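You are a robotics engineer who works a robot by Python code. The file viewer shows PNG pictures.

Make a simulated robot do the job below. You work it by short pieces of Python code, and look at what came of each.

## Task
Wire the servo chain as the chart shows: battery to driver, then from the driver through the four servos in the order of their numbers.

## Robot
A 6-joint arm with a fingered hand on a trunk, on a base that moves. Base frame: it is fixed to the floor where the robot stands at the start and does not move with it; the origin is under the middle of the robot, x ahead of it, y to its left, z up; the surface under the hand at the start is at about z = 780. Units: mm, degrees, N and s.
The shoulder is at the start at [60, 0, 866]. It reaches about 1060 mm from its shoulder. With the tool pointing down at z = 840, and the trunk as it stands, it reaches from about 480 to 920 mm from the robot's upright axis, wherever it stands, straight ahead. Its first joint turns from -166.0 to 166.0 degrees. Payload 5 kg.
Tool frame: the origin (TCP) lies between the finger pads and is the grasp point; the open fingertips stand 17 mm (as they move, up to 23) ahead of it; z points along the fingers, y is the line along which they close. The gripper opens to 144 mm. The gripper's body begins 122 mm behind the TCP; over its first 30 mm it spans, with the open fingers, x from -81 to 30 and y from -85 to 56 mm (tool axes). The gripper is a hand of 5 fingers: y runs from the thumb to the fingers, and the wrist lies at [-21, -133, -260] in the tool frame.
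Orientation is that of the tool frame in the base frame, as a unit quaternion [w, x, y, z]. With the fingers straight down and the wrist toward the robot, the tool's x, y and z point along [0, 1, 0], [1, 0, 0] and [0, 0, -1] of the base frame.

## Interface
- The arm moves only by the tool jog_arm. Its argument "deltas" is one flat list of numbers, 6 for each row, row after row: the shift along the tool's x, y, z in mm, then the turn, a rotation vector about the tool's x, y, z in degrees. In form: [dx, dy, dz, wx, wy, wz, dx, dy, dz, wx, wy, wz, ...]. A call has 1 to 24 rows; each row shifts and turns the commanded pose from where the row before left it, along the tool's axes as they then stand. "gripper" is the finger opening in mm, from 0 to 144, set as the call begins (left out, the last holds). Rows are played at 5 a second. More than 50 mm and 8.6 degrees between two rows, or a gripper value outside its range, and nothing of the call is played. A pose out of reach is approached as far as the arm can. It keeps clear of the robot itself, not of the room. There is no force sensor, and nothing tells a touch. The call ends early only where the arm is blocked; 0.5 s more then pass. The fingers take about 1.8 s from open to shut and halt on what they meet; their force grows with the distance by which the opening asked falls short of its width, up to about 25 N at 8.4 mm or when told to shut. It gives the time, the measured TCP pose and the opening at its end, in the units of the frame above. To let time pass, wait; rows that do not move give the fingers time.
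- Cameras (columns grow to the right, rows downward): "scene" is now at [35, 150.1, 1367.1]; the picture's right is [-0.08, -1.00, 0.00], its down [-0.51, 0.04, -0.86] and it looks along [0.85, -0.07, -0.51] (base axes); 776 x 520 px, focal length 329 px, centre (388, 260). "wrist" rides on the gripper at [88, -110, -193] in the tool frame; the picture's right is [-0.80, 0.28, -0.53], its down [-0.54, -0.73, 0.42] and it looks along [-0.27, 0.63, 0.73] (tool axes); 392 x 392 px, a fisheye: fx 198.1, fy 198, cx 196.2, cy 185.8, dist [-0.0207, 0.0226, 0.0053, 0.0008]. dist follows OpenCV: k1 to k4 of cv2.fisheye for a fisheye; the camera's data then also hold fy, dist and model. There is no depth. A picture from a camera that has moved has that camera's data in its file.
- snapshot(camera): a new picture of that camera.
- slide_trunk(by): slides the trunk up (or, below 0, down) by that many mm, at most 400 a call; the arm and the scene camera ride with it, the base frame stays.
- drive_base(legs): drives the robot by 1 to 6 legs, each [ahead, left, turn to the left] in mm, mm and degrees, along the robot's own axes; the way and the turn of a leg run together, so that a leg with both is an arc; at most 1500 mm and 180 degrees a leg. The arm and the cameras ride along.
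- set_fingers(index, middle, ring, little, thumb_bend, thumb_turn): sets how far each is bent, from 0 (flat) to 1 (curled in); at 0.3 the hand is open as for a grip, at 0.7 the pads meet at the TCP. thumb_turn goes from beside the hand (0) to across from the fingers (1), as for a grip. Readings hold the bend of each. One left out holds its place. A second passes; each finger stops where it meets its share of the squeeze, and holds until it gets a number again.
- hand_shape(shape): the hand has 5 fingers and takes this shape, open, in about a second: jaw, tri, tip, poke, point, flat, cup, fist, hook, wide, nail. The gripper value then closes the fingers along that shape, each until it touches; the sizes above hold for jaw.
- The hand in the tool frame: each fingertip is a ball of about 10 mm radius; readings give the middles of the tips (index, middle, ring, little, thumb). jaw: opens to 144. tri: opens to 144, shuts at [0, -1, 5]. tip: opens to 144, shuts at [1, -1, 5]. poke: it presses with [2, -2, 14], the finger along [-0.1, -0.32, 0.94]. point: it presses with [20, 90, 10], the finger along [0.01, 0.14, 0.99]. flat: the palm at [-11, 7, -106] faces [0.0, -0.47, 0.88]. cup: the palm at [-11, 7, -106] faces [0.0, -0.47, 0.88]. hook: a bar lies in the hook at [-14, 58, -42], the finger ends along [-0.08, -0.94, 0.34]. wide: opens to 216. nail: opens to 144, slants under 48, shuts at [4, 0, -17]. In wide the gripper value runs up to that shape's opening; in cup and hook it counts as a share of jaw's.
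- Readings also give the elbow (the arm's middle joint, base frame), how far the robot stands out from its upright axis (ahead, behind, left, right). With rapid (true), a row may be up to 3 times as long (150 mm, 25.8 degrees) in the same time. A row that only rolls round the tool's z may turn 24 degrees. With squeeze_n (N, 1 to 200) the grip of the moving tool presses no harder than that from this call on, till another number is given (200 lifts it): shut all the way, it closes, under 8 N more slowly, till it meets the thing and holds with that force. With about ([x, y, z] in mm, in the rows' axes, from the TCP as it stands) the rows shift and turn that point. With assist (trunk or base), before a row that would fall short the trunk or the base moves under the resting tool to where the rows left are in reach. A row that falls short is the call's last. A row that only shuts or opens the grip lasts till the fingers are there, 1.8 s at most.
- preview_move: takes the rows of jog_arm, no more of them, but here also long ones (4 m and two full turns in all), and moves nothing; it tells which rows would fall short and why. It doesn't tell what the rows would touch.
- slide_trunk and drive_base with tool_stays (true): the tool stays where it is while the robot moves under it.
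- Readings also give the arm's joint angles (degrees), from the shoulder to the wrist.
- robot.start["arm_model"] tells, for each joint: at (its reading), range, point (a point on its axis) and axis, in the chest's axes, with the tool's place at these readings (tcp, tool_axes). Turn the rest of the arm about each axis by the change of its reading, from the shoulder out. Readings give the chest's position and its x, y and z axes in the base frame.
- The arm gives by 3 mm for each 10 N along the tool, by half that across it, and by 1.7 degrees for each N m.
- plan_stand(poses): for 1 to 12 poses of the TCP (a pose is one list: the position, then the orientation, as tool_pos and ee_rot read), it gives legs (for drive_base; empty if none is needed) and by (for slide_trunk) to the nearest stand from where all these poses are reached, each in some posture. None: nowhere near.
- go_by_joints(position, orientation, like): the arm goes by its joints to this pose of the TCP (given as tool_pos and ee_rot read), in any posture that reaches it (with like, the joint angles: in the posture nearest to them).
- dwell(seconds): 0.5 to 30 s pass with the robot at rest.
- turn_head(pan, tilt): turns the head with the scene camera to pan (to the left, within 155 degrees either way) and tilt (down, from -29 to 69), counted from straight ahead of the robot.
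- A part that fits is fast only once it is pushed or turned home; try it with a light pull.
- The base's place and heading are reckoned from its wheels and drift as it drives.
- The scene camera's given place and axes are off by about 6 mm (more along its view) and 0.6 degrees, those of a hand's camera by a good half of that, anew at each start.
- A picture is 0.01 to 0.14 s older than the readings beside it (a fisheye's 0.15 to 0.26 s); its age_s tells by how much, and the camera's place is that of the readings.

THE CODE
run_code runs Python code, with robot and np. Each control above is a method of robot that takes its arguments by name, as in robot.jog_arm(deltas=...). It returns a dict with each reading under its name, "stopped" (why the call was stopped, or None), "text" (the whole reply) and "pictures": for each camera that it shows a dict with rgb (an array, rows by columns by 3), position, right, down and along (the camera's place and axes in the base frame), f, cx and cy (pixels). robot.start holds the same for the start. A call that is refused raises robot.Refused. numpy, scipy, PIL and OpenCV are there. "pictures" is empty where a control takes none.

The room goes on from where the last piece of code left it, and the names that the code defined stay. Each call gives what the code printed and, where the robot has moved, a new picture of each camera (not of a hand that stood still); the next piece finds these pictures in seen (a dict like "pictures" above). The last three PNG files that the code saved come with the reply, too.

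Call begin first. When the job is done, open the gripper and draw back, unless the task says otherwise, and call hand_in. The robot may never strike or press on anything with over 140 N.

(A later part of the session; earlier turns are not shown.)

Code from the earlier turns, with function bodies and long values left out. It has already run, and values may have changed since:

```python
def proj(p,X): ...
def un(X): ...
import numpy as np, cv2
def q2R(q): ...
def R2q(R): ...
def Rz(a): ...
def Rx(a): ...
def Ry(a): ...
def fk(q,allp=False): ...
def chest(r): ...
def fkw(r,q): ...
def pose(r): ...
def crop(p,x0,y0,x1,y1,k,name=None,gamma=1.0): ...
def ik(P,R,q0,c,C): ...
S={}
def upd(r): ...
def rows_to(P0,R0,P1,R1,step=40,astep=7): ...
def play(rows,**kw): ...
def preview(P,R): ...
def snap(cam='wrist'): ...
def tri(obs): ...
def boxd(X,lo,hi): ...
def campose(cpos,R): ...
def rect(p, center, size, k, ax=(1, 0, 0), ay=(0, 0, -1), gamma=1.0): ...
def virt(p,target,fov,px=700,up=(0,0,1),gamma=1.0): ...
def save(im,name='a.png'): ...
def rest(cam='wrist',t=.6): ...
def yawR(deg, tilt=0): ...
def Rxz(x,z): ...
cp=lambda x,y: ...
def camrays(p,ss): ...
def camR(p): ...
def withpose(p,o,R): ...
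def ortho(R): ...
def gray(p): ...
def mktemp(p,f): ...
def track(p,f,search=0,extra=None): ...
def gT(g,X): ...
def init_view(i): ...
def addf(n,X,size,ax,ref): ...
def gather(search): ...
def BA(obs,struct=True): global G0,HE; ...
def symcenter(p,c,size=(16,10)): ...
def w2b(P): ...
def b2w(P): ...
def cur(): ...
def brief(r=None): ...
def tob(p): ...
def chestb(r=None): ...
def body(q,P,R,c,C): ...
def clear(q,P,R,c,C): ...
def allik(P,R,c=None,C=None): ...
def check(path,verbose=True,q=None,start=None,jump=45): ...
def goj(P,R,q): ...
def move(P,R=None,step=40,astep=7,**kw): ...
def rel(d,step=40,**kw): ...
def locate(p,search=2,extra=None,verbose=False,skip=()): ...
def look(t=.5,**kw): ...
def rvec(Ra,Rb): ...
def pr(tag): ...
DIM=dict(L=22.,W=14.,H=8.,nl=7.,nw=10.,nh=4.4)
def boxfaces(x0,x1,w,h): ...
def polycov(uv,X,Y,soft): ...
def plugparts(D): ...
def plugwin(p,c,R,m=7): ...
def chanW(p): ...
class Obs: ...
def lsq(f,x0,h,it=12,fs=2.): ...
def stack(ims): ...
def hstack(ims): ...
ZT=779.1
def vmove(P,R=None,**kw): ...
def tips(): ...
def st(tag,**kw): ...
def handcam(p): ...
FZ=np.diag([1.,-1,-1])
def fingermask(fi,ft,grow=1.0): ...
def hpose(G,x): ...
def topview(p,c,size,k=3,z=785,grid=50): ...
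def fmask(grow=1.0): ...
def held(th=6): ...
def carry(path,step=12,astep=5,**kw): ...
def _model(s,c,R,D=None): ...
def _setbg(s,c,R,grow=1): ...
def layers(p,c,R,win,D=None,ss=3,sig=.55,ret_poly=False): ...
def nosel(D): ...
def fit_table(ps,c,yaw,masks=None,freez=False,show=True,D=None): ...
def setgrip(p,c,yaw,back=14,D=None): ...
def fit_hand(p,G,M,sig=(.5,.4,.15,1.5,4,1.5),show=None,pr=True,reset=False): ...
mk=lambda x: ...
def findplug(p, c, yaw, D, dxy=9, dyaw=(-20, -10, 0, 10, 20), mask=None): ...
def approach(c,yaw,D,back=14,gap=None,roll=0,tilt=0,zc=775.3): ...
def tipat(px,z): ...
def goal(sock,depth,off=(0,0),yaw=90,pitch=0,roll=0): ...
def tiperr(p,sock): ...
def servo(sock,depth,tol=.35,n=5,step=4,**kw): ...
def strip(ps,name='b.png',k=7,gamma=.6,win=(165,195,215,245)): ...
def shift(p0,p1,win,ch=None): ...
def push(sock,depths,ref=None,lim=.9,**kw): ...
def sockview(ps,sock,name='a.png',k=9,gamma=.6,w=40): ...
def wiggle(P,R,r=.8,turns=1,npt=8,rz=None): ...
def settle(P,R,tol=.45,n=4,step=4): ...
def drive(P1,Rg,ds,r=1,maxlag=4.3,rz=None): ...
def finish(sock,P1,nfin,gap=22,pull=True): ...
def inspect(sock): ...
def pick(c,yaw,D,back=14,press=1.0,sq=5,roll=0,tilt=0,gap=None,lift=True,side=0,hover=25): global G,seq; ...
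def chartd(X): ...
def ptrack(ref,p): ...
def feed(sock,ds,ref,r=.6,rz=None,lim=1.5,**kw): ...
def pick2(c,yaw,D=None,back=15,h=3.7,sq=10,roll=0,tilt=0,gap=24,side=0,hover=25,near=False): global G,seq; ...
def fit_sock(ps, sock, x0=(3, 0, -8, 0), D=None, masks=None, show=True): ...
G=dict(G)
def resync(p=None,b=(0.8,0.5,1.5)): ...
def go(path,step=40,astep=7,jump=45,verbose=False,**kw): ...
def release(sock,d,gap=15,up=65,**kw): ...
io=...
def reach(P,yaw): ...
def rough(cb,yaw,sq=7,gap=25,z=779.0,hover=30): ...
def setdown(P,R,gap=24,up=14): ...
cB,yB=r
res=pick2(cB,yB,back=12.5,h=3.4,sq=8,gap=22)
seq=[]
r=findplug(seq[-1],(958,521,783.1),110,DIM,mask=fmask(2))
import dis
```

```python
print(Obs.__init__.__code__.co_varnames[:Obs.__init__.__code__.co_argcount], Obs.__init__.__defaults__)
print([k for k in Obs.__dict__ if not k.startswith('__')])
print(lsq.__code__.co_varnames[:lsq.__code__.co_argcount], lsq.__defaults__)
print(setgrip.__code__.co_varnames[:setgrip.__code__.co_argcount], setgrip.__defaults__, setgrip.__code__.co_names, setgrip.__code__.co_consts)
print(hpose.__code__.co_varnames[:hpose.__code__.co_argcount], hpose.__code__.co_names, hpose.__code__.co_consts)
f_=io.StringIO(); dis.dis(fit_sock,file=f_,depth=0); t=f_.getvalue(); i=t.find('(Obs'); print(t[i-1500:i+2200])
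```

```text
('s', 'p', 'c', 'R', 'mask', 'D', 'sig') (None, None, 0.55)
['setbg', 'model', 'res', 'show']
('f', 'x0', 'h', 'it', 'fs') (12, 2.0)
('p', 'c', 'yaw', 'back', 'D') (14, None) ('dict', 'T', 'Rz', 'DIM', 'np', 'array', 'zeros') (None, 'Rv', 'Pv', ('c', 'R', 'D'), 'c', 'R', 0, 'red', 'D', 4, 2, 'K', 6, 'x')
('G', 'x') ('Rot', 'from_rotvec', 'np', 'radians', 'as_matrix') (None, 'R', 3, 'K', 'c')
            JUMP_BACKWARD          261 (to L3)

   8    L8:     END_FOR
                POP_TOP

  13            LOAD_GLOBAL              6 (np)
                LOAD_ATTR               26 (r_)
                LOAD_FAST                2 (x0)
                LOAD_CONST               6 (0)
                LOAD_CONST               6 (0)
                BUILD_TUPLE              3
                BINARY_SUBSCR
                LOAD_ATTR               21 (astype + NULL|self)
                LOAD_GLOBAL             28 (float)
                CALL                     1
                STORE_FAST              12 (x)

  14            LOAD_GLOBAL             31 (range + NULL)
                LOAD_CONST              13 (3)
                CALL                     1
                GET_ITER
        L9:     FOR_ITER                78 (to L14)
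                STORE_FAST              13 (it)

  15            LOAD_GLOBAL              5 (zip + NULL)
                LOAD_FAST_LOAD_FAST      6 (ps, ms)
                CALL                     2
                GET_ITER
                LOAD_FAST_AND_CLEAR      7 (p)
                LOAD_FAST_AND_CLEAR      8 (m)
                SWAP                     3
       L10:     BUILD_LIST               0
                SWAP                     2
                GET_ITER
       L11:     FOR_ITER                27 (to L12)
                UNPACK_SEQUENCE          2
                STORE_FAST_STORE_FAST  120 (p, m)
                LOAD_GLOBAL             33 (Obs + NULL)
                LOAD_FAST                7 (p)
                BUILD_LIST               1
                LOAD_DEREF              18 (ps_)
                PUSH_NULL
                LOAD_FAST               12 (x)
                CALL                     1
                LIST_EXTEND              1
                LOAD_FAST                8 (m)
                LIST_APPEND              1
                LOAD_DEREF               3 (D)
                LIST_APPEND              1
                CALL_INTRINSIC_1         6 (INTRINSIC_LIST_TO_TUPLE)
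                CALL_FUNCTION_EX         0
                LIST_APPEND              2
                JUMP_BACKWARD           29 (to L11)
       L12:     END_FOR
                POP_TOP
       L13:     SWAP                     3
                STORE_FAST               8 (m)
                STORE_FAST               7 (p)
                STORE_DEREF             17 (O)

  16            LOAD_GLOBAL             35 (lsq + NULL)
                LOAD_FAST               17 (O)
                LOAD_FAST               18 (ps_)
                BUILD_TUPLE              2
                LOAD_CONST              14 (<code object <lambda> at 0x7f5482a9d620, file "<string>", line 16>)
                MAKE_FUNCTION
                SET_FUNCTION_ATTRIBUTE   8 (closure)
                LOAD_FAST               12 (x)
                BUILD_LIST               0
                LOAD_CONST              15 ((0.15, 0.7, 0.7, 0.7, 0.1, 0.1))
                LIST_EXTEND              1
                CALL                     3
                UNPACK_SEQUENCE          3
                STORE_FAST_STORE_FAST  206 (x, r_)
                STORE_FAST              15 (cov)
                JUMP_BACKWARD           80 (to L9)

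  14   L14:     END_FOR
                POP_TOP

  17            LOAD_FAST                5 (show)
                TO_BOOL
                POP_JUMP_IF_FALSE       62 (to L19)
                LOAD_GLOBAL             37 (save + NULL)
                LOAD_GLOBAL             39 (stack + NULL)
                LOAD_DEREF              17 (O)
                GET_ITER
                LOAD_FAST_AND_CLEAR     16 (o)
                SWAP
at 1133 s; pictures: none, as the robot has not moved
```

```python
def PR(x): return np.array(x[:3]), Rz(x[3])@Ry(x[4])@Rx(x[5])   # pitch>0 = nose down
def corners(c,R):
    pts=[(a,b*7,d*4) for a in (0,-22) for b in (-1,1) for d in (-1,1)]+[(7,b*5.1,d*2) for b in (-1,1) for d in (-1,1)]
    return c+np.array(pts)@R.T
def fit_free(ps,x0,rest=True,show=True,sroll=15):
    x=np.array(x0,float); ms=[fmask(2)]*len(ps)
    for it in range(3):
        O=[Obs(p,*PR(x),m,DIM) for p,m in zip(ps,ms)]
        def f(x):
            c,R=PR(x); zmin=corners(c,R)[:,2].min()
            return np.r_[np.concatenate([o.res(c,R)/(3+.06*o.con) for o in O]),x[5]/sroll,(zmin-ZT)/.1 if rest else 0]
        x,r_,cov=lsq(f,x,[.15,.15,.15,.7,.7,.7])
    if show: save(hstack([o.show(*PR(x),5) for o in O[:2]]) if len(O)<3 else stack([o.show(*PR(x),7) for o in O]),'f.png')
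    print('free',x.round(2),'zmin %.2f'%corners(*PR(x))[:,2].min())
    return x
xf=fit_free(seq[1:],(957,524,783.2,113,12,0),rest=False)
xf=fit_free(seq[1:],xf,rest=True)
```

```text
free [957.99 524.04 783.54 109.81  11.92   1.88] zmin 779.40
free [958.09 523.99 783.31 109.63  12.46   2.08] zmin 779.16
at 1133 s; pictures: f.png
```

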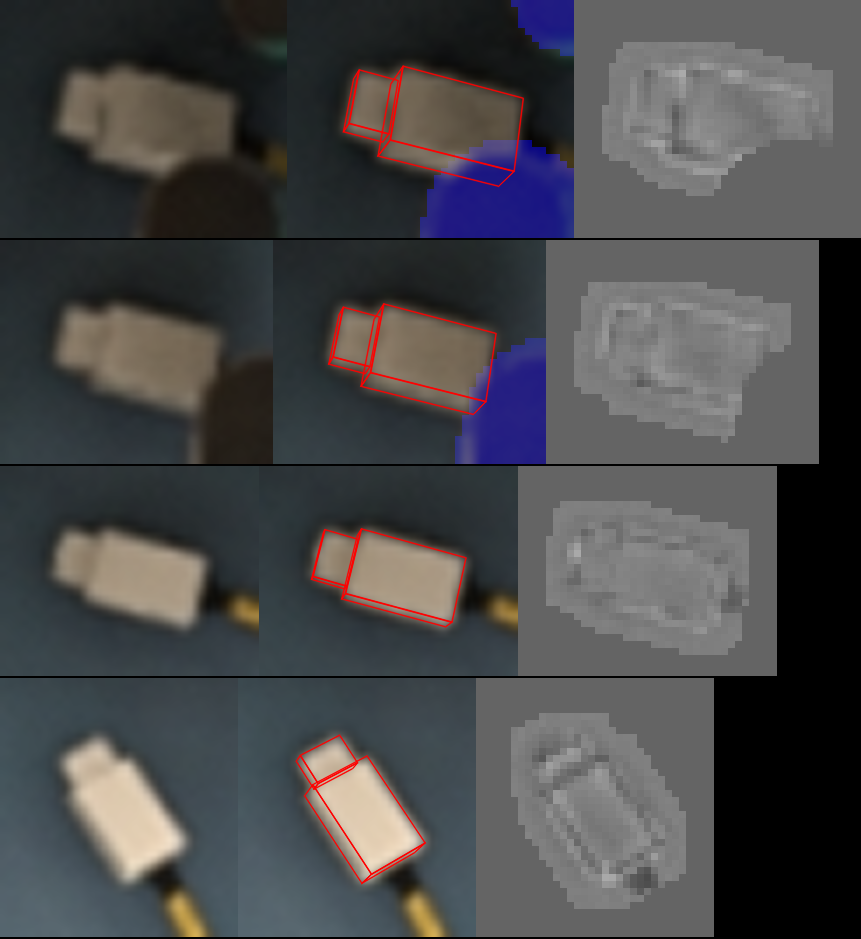

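```python
def pickx(x,xs=18,cz=-4.0,sq=8,lean=0,gap=22,side=0,dyaw=0):
    global G
    c,Rp=PR(x); R=yawR(x[3]+dyaw,-x[4]-lean); P=c-R@np.array([xs,-0.8+side,cz])
    tips_z=min((P+R@np.array([a,0,-3.8]))[2] for a in (-6,14))
    print('blade low corner z %.1f'%tips_z)
    if not go([(P+[0,0,35]-S['bias'],R)],gripper=gap): return False
    p=st('hov'); S['bias']=p['Pv']-S['cmd'][0]
    if not check([(P-S['bias'],R)],False): print('no reach'); return False
    vmove(P+[0,0,6],step=8); p=st('pre'); S['bias']=p['Pv']-S['cmd'][0]
    p=settle(P,R,tol=.45,n=5,step=2); 
    if not isinstance(p,dict): p=look()
    seq.append(p); print('down',(p['Pv']-P).round(2))
    play([[0]*6],gripper=0,squeeze_n=sq); p=st('shut')
    cc=p['Rv'].T@(c-p['Pv']); Rr=p['Rv'].T@Rp
    G=dict(c=cc,R=Rr,D=DIM,K=cc-Rr[:,0]*(xs-4),x=np.zeros(6),M=fmask())
    print('grip',cc.round(2),'tip0',(cc+7*Rr[:,0]).round(2)); G['tip0']=cc+7*Rr[:,0]; G['R0']=Rr.copy()
    fit_hand(p,G,G['M'])
    rel([0,0,4],step=2); rel([0,0,10],step=4); p=st('up'); fit_hand(p,G,G['M'])
    G['px0']=G['px'].copy()
    return held(3)
seq=[]
res=pickx(xf,xs=18,cz=-4.0,sq=8)
print(res); brief()
strip(seq[-4:],'a.png')
```

```text
blade low corner z 784.0
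hov [964.48 507.55 818.5 ] [-0.06  0.05 -0.11] ([4.5, 21.9, -15.8], [3.2, -22.8, -17.8], 23.1)
  {'table': (32, 'knuckles'), 'board': (2, 'knuckles'), 'wall': (242, 'cam'), 'rwall': (329, 'upper'), 'chart': (86, 'knuckles')} False
no reach
False
t 1135.4 P [964.7 507.5 818.6] q [-32.8, 43.0, 0.0, 91.5, -59.3, 84.2, 94.6] gap 23.1 stop None
at 1135 s; pictures: scene, wrist, a.png
```

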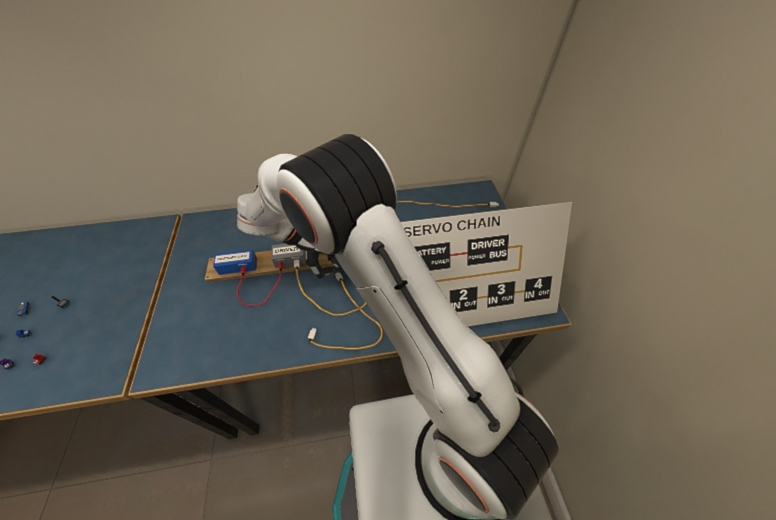

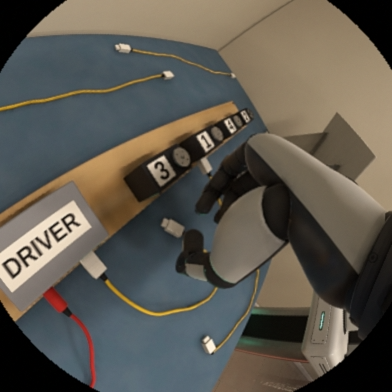

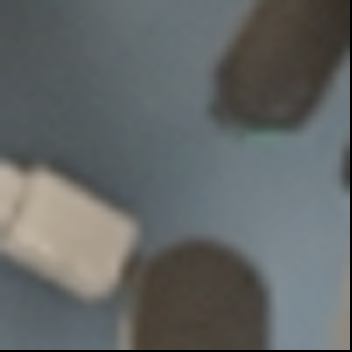

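```python
def pickx(x,xs=18,cz=-4.0,sq=8,lean=0,gap=22,side=0,dyaw=0,force=False):
    global G
    c,Rp=PR(x); R=yawR(x[3]+dyaw,-x[4]-lean); P=c-R@np.array([xs,-0.8+side,cz])
    tips_z=min((P+R@np.array([a,0,-3.8]))[2] for a in (-6,14))
    print('blade low corner z %.1f'%tips_z)
    if not go([(P+[0,0,35]-S['bias'],R)],gripper=gap): return False
    p=st('hov'); S['bias']=p['Pv']-S['cmd'][0]
    if not check([(P-S['bias'],R)],False) and not force: print('no reach'); return False
    vmove(P+[0,0,6],step=6); p=st('pre'); S['bias']=p['Pv']-S['cmd'][0]
    p=settle(P,R,tol=.45,n=5,step=2); 
    if not isinstance(p,dict): p=look()
    seq.append(p); print('down',(p['Pv']-P).round(2))
    play([[0]*6],gripper=0,squeeze_n=sq); p=st('shut')
    cc=p['Rv'].T@(c-p['Pv']); Rr=p['Rv'].T@Rp
    G=dict(c=cc,R=Rr,D=DIM,K=cc-Rr[:,0]*(xs-4),x=np.zeros(6),M=fmask())
    print('grip',cc.round(2),'tip0',(cc+7*Rr[:,0]).round(2)); G['tip0']=cc+7*Rr[:,0]; G['R0']=Rr.copy()
    fit_hand(p,G,G['M'])
    rel([0,0,4],step=2); rel([0,0,10],step=4); p=st('up'); fit_hand(p,G,G['M'])
    G['px0']=G['px'].copy()
    return held(3)
seq=[]
res=pickx(xf,xs=18,cz=-4.0,sq=8,force=True)
print(res); brief()
strip(seq[-4:],'a.png')
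```

```text
blade low corner z 784.0
hov [965.49 507.24 818.55] [-0.04  0.06 -0.07] ([4.5, 21.9, -15.8], [3.2, -22.8, -17.8], 23.1)
  {'table': (31, 'knuckles'), 'board': (2, 'knuckles'), 'wall': (242, 'cam'), 'rwall': (329, 'upper'), 'chart': (87, 'knuckles')} False
pre [965.65 506.41 788.88] [-0.05  0.05 -0.08] ([4.5, 21.9, -15.8], [3.2, -22.8, -17.8], 23.1)
down [-0.45 -0.17  0.02]
shut [964.57 506.75 783.53] [-0.07  0.06 -0.07] ([5.2, 13.3, -14.9], [3.3, -17.2, -17.9], 6.6)
grip [18.03 -0.34 -3.77] tip0 [25.03 -0.35 -3.78]
  hand [ 0.29  1.98 -0.02 -1.26 -3.63  1.48] tip [25.27 -2.84 -5.17] px [179.32 217.45] [184.26 220.52] rms 5.0 con 66
up [965.01 506.8  797.75] [-0.1   0.03 -0.1 ] ([5.2, 13.3, -14.9], [3.3, -17.2, -17.9], 6.6)
  hand [ 0.36  2.05 -0.08 -1.47 -1.42  1.65] tip [25.37 -2.99 -4.31] px [178.84 217.74] [183.91 220.72] rms 4.1 con 57
True
t 1144.0 P [965.6 506.2 797.5] q [-32.8, 45.0, 0.0, 91.4, -59.0, 82.1, 96.6] gap 6.6 stop None
at 1144 s; pictures: scene, wrist, a.png
```

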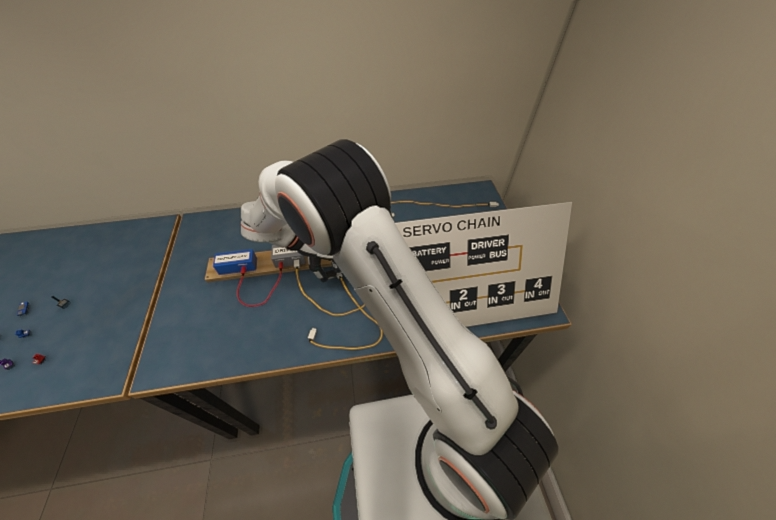

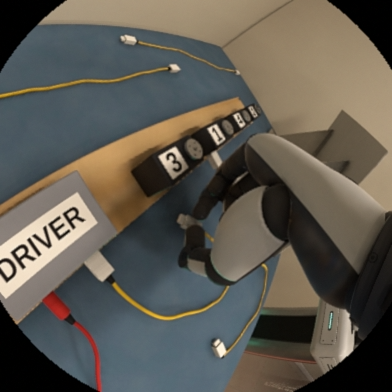

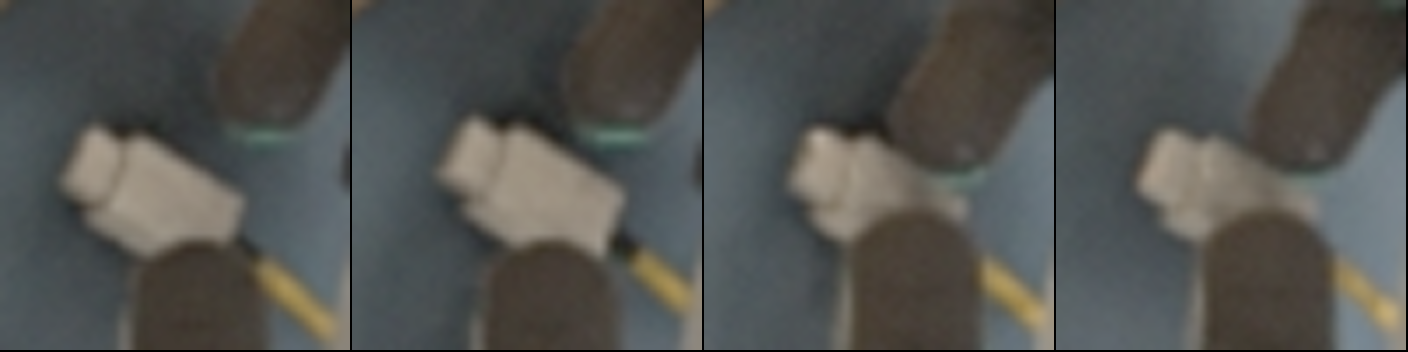

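```python
G['T']=tipat(G['px0'],-4.1); Rfit=G['R'].copy(); RG=Ry(2.5)@FZ
def gl(sock,d,**kw):
    R_=G['R']; G['R']=RG
    try: return goal(sock,d,**kw)
    finally: G['R']=R_
Pg,Rg=gl('2I',-6); print(G['T'],Pg,Rg.round(3))
path=[((970,510,845),yawR(105,-8)),((1000,545,868),Rg),((1120,549,868),Rg),((Pg[0],548,868),Rg),((Pg[0],Pg[1],850),Rg)]
print(check([(np.array(P)-S['bias'],R) for P,R in path+[(Pg,Rg)]]))
seq=[]
if carry(path,step=8,astep=3):
    p=st('mid'); S['bias']=p['Pv']-S['cmd'][0]; fit_hand(p,G,G['M']); print(G['px']-G['px0'])
    s_=snap('scene')
    strip(seq[-1:],'a.png')
    save(topview(s_,(980,420),(400,280),k=2.5),'b.png')
```

```text
[25.30597986 -2.87718821 -4.1       ] [1238.87718821  536.53926633  813.15773363] [[ 0.     1.    -0.   ]
 [ 0.999 -0.    -0.044]
 [-0.044  0.    -0.999]]
  [967. 508. 842.] q [-33.  39.  94. -59.  84. 100.] err 0.0 jump 6
  [997. 543. 865.] q [-28.  40.  89. -59.  90. 106.] err 0.0 jump 6
  [1117.  547.  865.] q [-17.  34.  99. -60.  80. 105.] err 0.0 jump 4
  [1236.  546.  865.] q [ -5.  31. 104. -63.  70. 102.] err 0.0 jump 6
  [1236.  535.  847.] q [ -5.  32. 106. -63.  68. 106.] err 0.0 jump 3
  [1236.  535.  810.] q [ -5.  36. 106. -64.  65. 110.] err 0.0 jump 4
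  {'table': (59, 'knuckles'), 'board': (11, 'knuckles'), 'wall': (187, 'cam'), 'rwall': (242, 'knuckles'), 'chart': (11, 'palm')} True
True
!! off [ 5.7 -1.1  2.2] None
mid [1238.65  534.01  849.44] [-0.16 -0.04 -0.13] ([5.2, 13.3, -14.9], [3.3, -17.2, -17.9], 6.6)
  hand [ 0.64  2.33 -0.09 -1.56 -3.56  2.05] tip [25.61 -3.4  -5.09] px [178.87 217.72] [183.85 220.74] rms 5.4 con 25
[ 0.0279634  -0.01671708]
at 1156 s; pictures: scene, wrist, a.png, b.png
```

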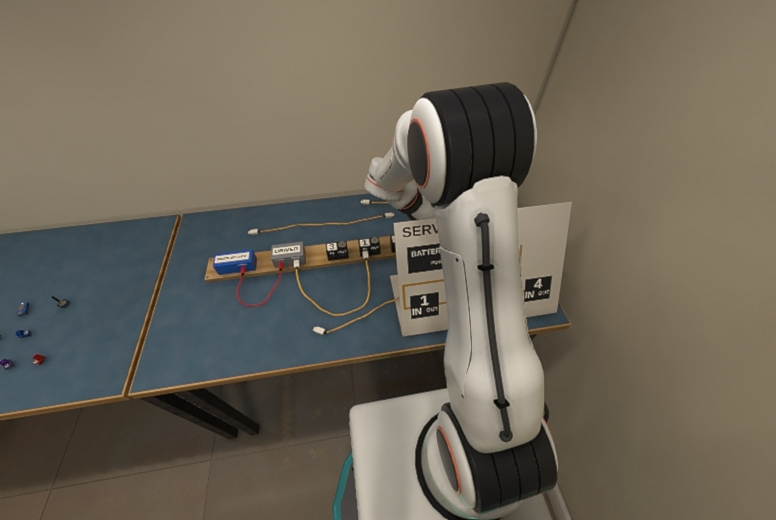

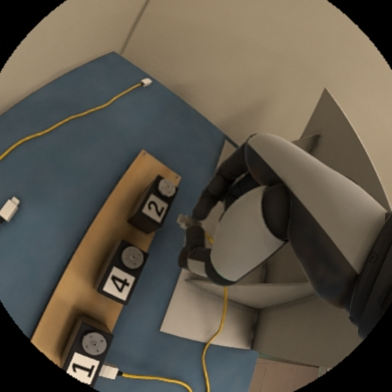

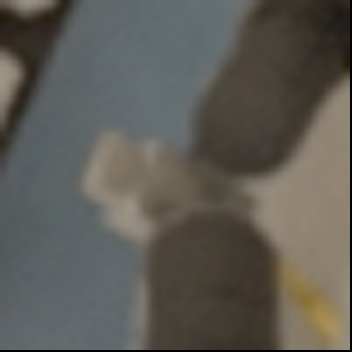

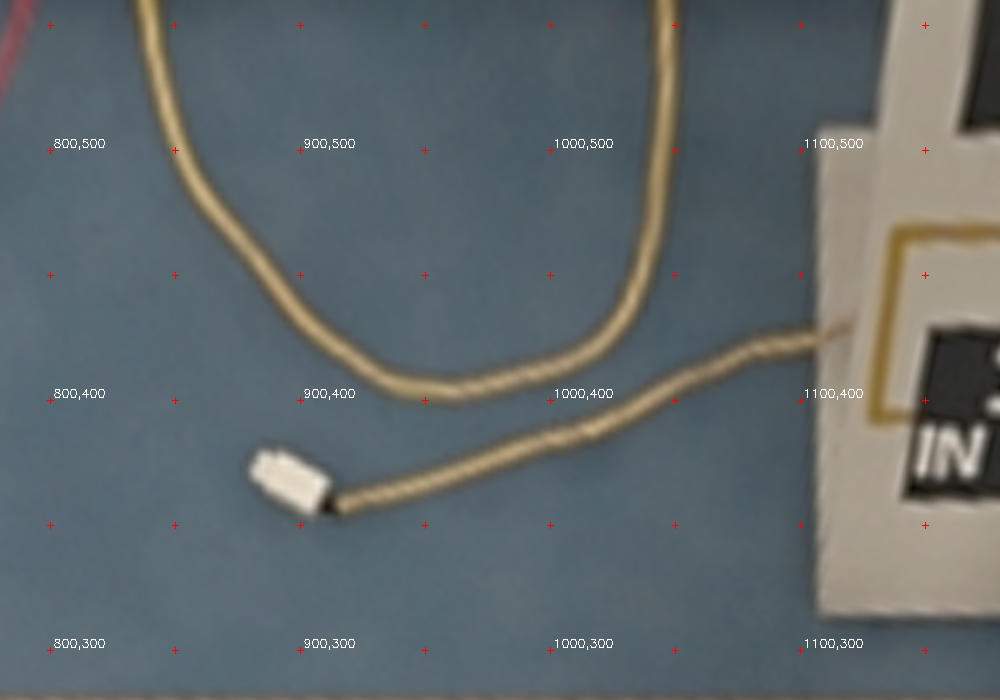

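```python
G['R']=RG.copy()
seq=[]
if carry([goal('2I',-6)],step=5):
    p=st('front'); S['bias']=p['Pv']-S['cmd'][0]
    ref=servo('2I',-4,tol=.4,n=6,step=2)
    r=feed('2I',[-2,-1,0,1,2,3],ref,r=0,lim=1.0)
    print(r)
    strip(seq[-5:],'a.png')
    sockview(seq[-5:],'2I','b.png')
```

```text
front [1238.72  536.01  813.22] [-0.22  0.01 -0.11] ([5.2, 13.3, -14.9], [3.3, -17.2, -17.9], 6.6)
depth -4 tip [-0.05 -4.22 -0.15] rot [-0.16 -0.09 -0.13] tries 2 nf 2 ([4.2, 12.8, -14.9], [4.6, -16.0, -17.7], 6.1)
 d -2 tip [-0.29 -2.27 -0.69] tail px [ 0.04 -0.05] index [ 0.01 -0.01] gap 6.1
 d -1 tip [-0.46 -1.11  0.13] tail px [0.13 0.03] index [-0.16  0.14] gap 6.1
 d 0 tip [-0.19  0.43  0.45] tail px [0.35 0.02] index [-0.2   0.28] gap 6.1
 d 1 tip [-0.2   0.45  0.43] tail px [0.17 0.01] index [-0.15  0.24] gap 6.1
 d 2 tip [-0.56  1.23 -0.37] tail px [0.51 0.42] index [-0.33  0.88] gap 5.6
 d 3 tip [-0.16  2.76  0.05] tail px [-0.42  0.03] index [-0.19  0.89] gap 5.5
True
at 1169 s; pictures: scene, wrist, a.png, b.png
```

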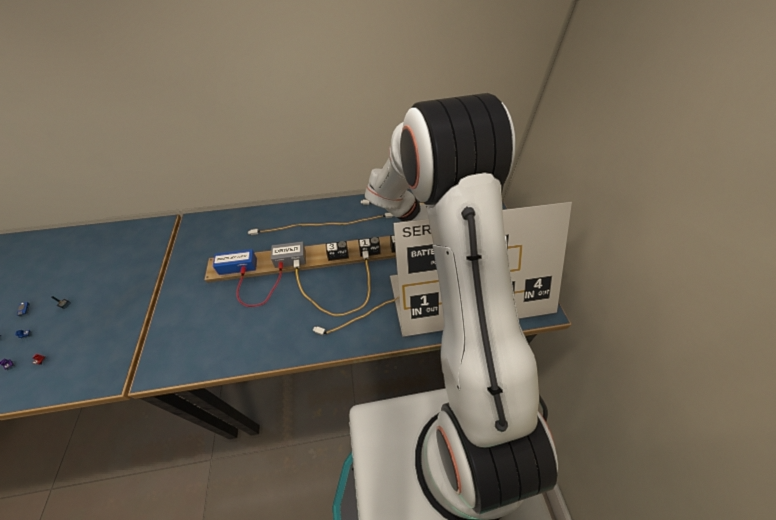

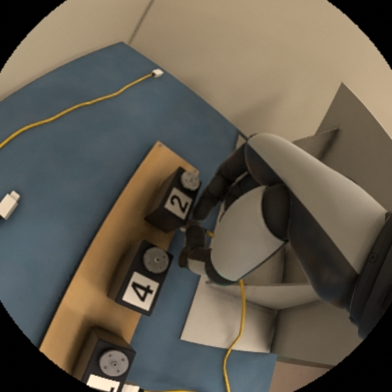

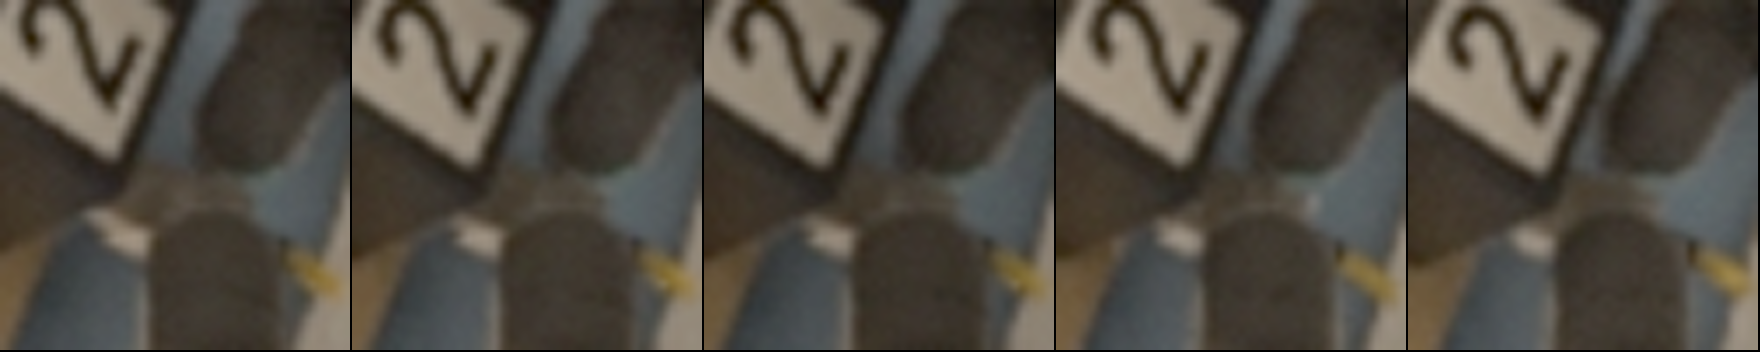

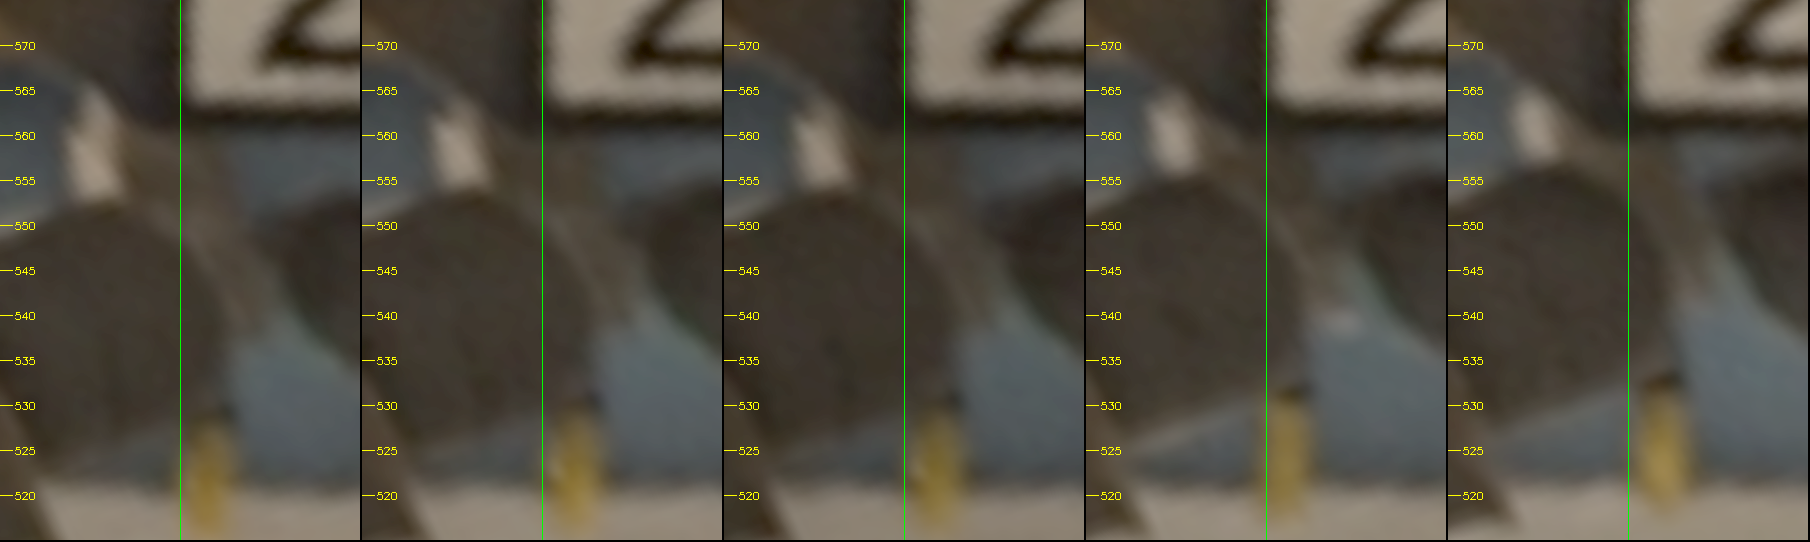

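```python
print(len(seq),[ (q['Pv']).round(1) for q in seq])
strip([seq[0],ref]+seq[1:4],'a.png',k=8)
```

```text
8 [array([1238.7,  536. ,  813.2]), array([1238.8,  538.3,  813.1]), array([1238.5,  540.3,  812.5]), array([1238.4,  541.4,  813.3]), array([1238.6,  543. ,  813.7]), array([1238.6,  543. ,  813.6]), array([1238.3,  543.8,  812.9]), array([1238.7,  545.3,  813.3])]
at 1169 s; pictures: none, as the robot has not moved
```

```python
from PIL import Image
ims=[cv2.resize(((q['rgb'][195:250,160:220]/255.)**.6*255).astype(np.uint8),None,fx=7,fy=7,interpolation=cv2.INTER_CUBIC) for q in seq[:4]]
Image.fromarray(np.hstack(ims)).save('cmp.png')
import os; print(os.getcwd(), os.listdir('.'))
```

```text
/workdir/runs/start0 ['now.json', '.link', 'cmp.png', '.new', 'a.png', '.mark', 'c.png', 'V.pkl', 'nail.png', '.shown', 'tri.png', 'printed.txt', 'pics', 'f.png', 'b.png', 'tip.png']
at 1169 s; pictures: cmp.png
```

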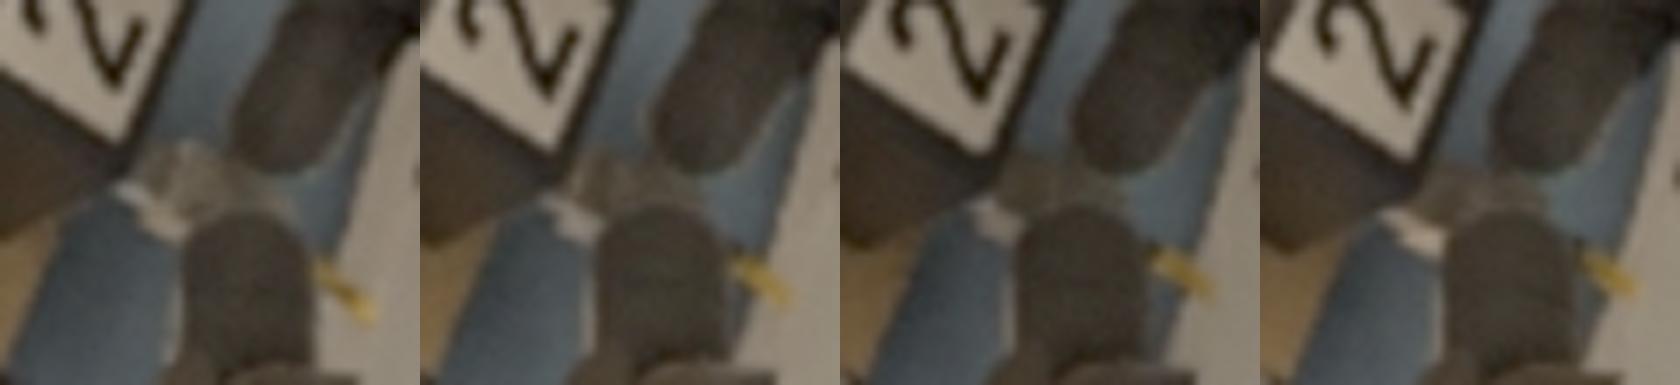

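```python
def cmp(ps,name='cmp.png',k=7,win=(160,195,220,250),g=.6,n=4):
    ims=[cv2.resize(((q['rgb'][win[1]:win[3],win[0]:win[2]]/255.)**g*255).astype(np.uint8),None,fx=k,fy=k,interpolation=cv2.INTER_CUBIC) for q in ps]
    save(stack([hstack(ims[i:i+n]) for i in range(0,len(ims),n)]),name)
seq2I=list(seq); seq=[]
G['R']=Rfit.copy()
vmove(*gl('2I',-1),step=1.5); st('b1')
vmove(*gl('2I',-7),step=2); st('b2')
rel([0,0,15],step=4); st('u1')
rel([0,0,22],step=4); p=st('u2')
fit_hand(p,G,G['M'],sig=(1.5,1,1,5,10,8))
cmp(seq)
```

```text
b1 [1238.6   540.97  812.5 ] [-0.08 -0.09 -0.06] ([5.0, 11.5, -15.4], [2.9, -17.9, -17.4], 5.5)
b2 [1238.22  535.28  813.  ] [-0.11 -0.1  -0.11] ([5.0, 11.5, -15.4], [4.0, -17.0, -16.9], 5.6)
u1 [1238.6   534.45  828.59] [-0.1  -0.07 -0.13] ([5.0, 11.5, -15.4], [4.0, -17.0, -16.9], 5.6)
u2 [1239.16  535.25  850.62] [-0.11 -0.11 -0.14] ([3.2, 13.4, -15.0], [3.1, -16.7, -17.8], 6.0)
  hand [-1.01  1.93 -4.13  5.34  6.33  7.7 ] tip [23.7  -5.41  2.36] px [176.67 221.87] [182.16 223.94] rms 3.9 con 36
at 1176 s; pictures: scene, wrist, cmp.png
```

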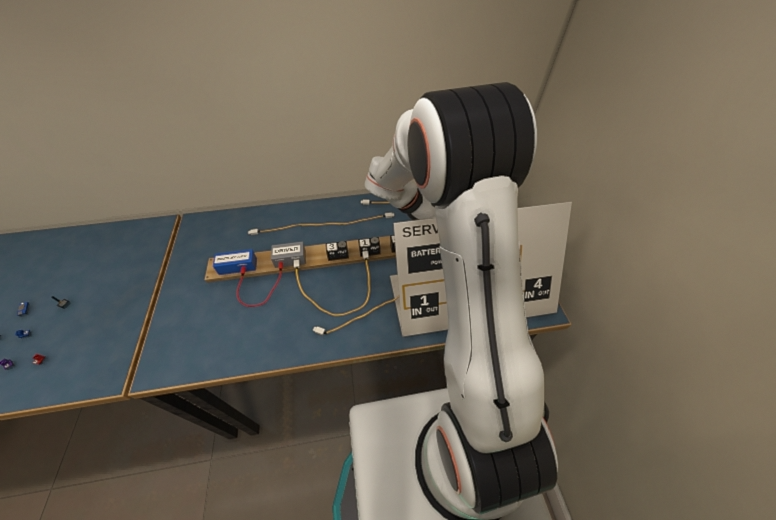

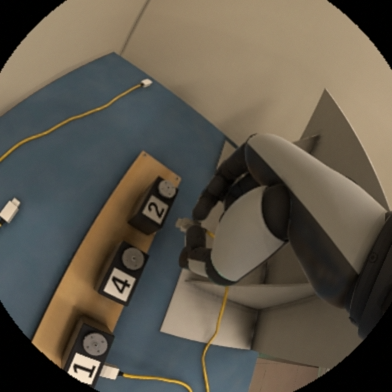

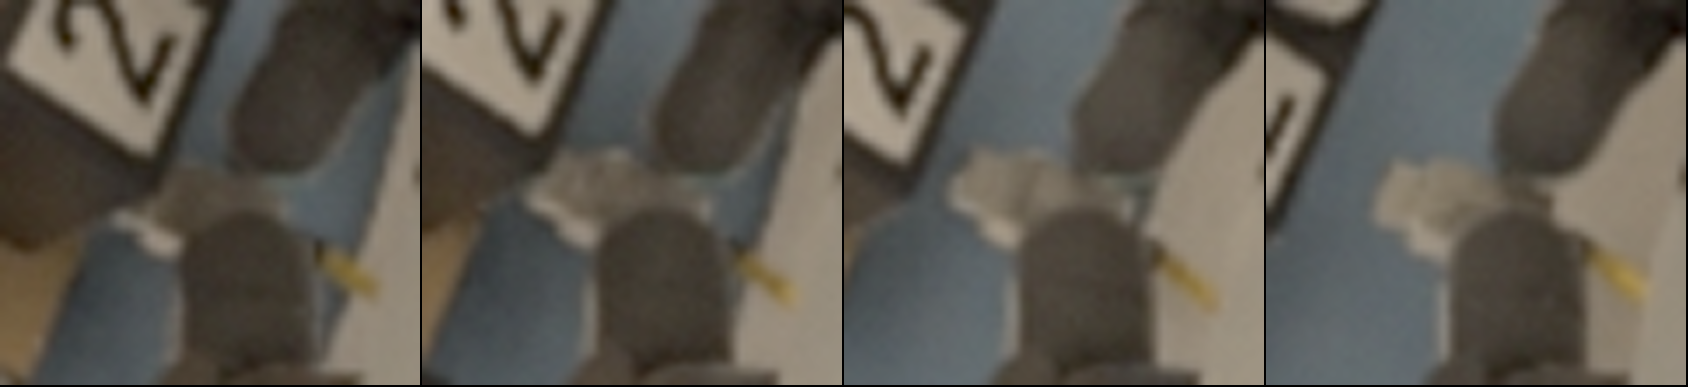

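View /workdir/runs/start0/nail.png

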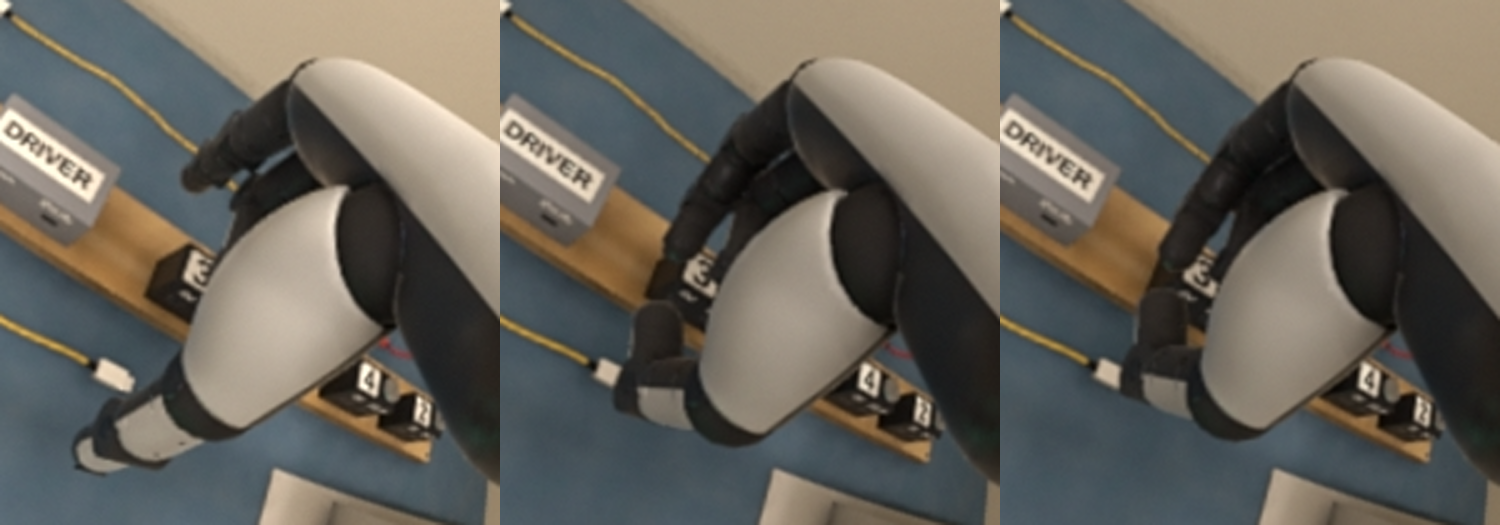

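```python
seq=[]
for i in range(3):
    p=st('r%d'%i); fit_hand(p,G,G['M'],sig=(1.5,1,1,5,10,8))
rel([0,0,-20],step=4); p=st('dn'); fit_hand(p,G,G['M'],sig=(1.5,1,1,5,10,8))
rel([0,0,20],step=4); p=st('up'); fit_hand(p,G,G['M'],sig=(1.5,1,1,5,10,8))
cmp(seq,n=5,k=6)
```

```text
r0 [1239.16  535.27  850.56] [-0.1  -0.1  -0.13] ([3.2, 13.4, -15.0], [3.1, -16.7, -17.8], 6.0)
  hand [-1.85  1.05 -5.67  7.67  9.28  6.12] tip [22.79 -4.15  4.99] px [176.66 221.99] [182.17 224.04] rms 4.0 con 37
r1 [1239.17  535.29  850.62] [-0.1  -0.1  -0.13] ([3.2, 13.4, -15.0], [4.0, -17.3, -17.2], 6.1)
  hand [-0.07  2.19 -3.17  3.62  5.96  5.19] tip [24.75 -4.68  1.36] px [176.51 220.65] [181.96 222.98] rms 4.4 con 36
r2 [1239.16  535.25  850.6 ] [-0.11 -0.11 -0.13] ([3.2, 13.4, -15.0], [4.0, -17.3, -17.2], 6.1)
  hand [-0.07  2.11 -3.32  3.78  6.96  3.62] tip [24.76 -4.06  1.92] px [176.47 220.34] [181.91 222.77] rms 4.1 con 33
dn [1238.57  536.04  829.79] [-0.13 -0.13 -0.11] ([3.2, 13.4, -15.0], [4.0, -17.3, -17.2], 6.1)
  hand [ 0.16  5.    2.3   1.56 24.73 -6.08] tip [23.15 -3.54  2.61] px [177.51 220.83] [183.05 223.24] rms 5.2 con 20
up [1238.04  535.19  849.72] [-0.14 -0.09 -0.13] ([3.2, 13.4, -15.0], [4.0, -17.3, -17.2], 6.1)
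  hand [-0.07  1.81 -3.31  3.35  7.55  4.23] tip [24.72 -3.99  2.12] px [176.44 220.35] [181.91 222.7 ] rms 4.0 con 32
at 1182 s; pictures: scene, wrist, cmp.png
```

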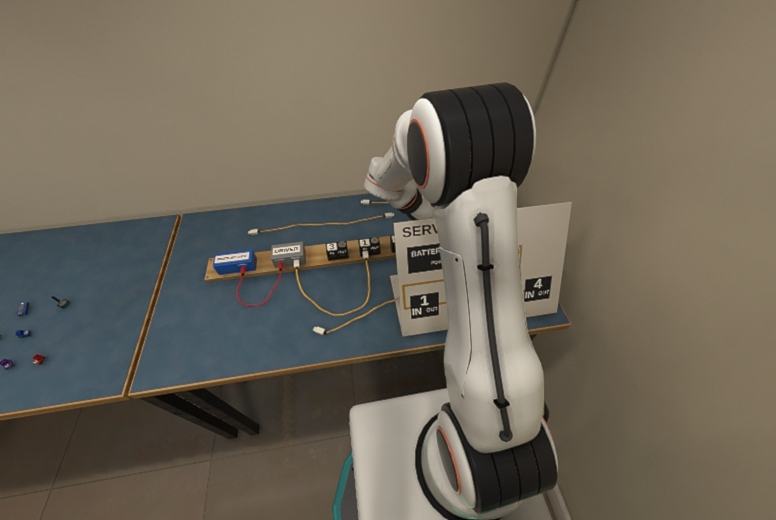

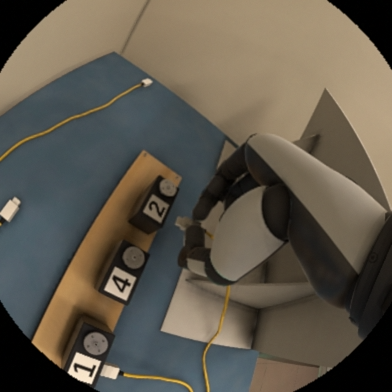

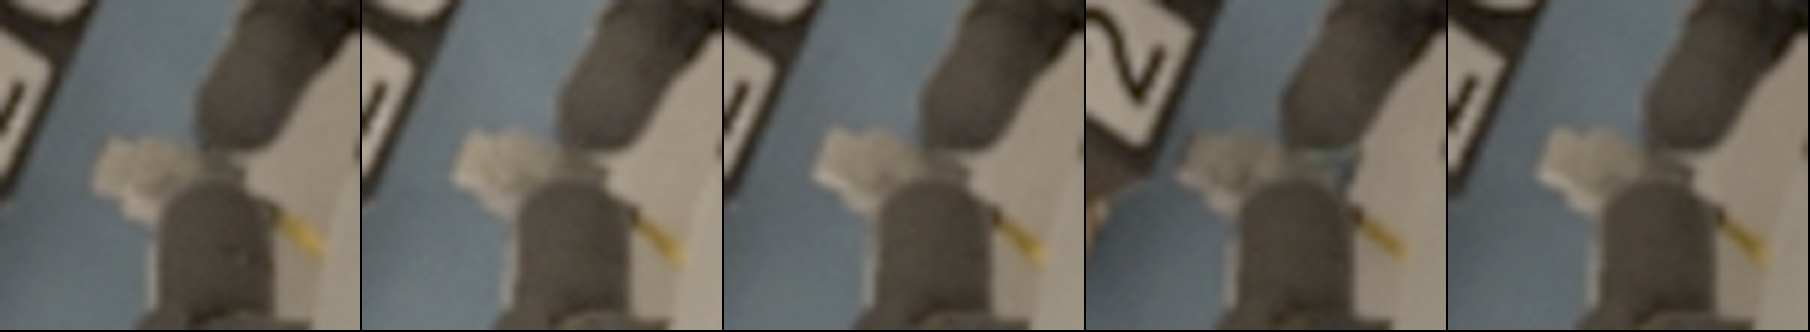

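```python
S['th']=1.5
Rg=yawR(90,-2.5)
path=[((1238,548,866),Rg),((1120,549,866),Rg),((1000,543,866),Rg),((965,505,830),yawR(92)),((955,490,805),yawR(92))]
seq=[]
if carry(path,step=8,astep=3):
    p=st('pre'); S['bias']=p['Pv']-S['cmd'][0]
    p=setdown((955,490,782.5),yawR(92))
s_=snap('scene')
save(topview(s_,(980,420),(400,280),k=2.5),'b.png')
cmp(seq)
```

```text
pre [954.74 490.06 806.56] [-0.13  0.25 -0.  ] ([3.2, 13.4, -15.0], [3.0, -17.0, -18.2], 5.8)
pre [954.13 489.93 789.8 ] [-0.05  0.26 -0.  ] ([3.2, 13.4, -15.0], [3.0, -17.0, -18.2], 5.8)
open [955.27 490.41 796.73] [-0.13  0.24 -0.  ] ([3.4, 23.0, -14.8], [3.8, -24.1, -17.8], 23.6)
at 1200 s; pictures: scene, wrist, b.png, cmp.png
```

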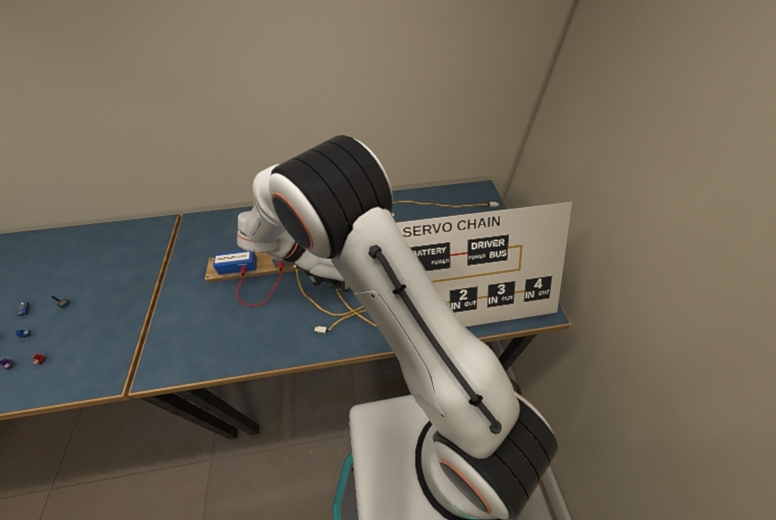

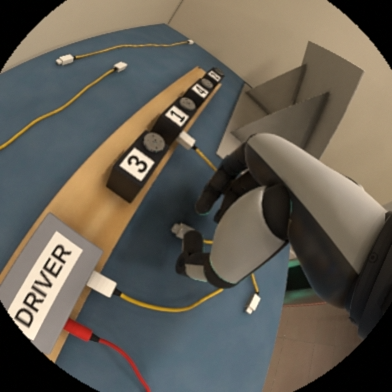

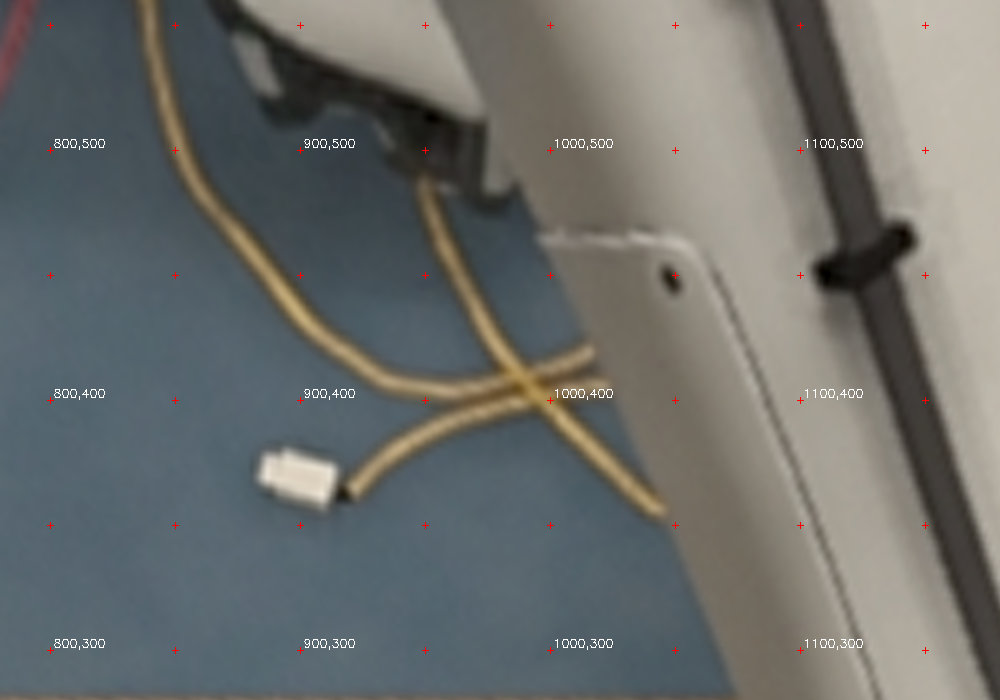

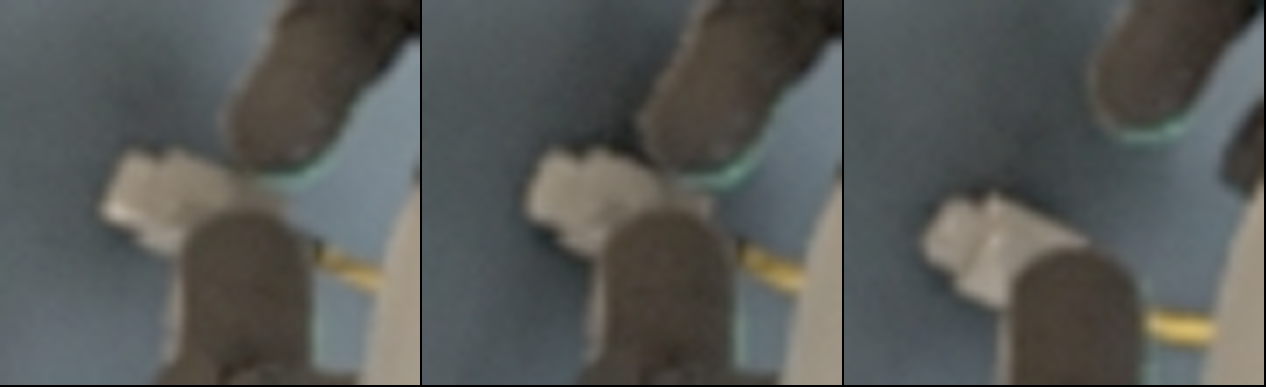

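```python
def views(c,z=865):
    global seq
    out=[]
    rel([0,0,20],step=12); out.append(st('v0'))
    if go([((c[0]+50,c[1]+5,z),yawR(100))]): out.append(st('v1'))
    if go([((c[0]+30,c[1]+35,z+5),yawR(145))]): out.append(st('v2'))
    return out
vs=[seq[-1]]+views((955,500))
r=findplug(vs[-1],(950,507,783.1),100,DIM,mask=fmask(2))
xf=fit_free(vs,(*r[0],r[1],5,0),rest=True,sroll=40)
save(topview(vs[-1],(980,420),(340,280),k=3),'b.png')
```

```text
v0 [955.13 489.72 816.94] [-0.1   0.24 -0.01] ([3.4, 23.0, -14.8], [3.8, -24.1, -17.8], 23.6)
v1 [1007.28  503.82  867.44] [-0.03  0.21  0.03] ([3.4, 23.0, -14.8], [3.8, -24.1, -17.8], 23.6)
v2 [987.58 534.59 873.84] [-0.14  0.06 -0.27] ([3.4, 23.0, -14.8], [3.8, -24.1, -17.8], 23.6)
coarse [9.200e-01 9.455e+02 5.050e+02 1.000e+02]
fit [946.26 505.39 783.1   99.31] rms 10.5
free [945.38 505.62 786.74  95.85   9.76  13.67] zmin 781.28
at 1205 s; pictures: scene, wrist, f.png, b.png
```

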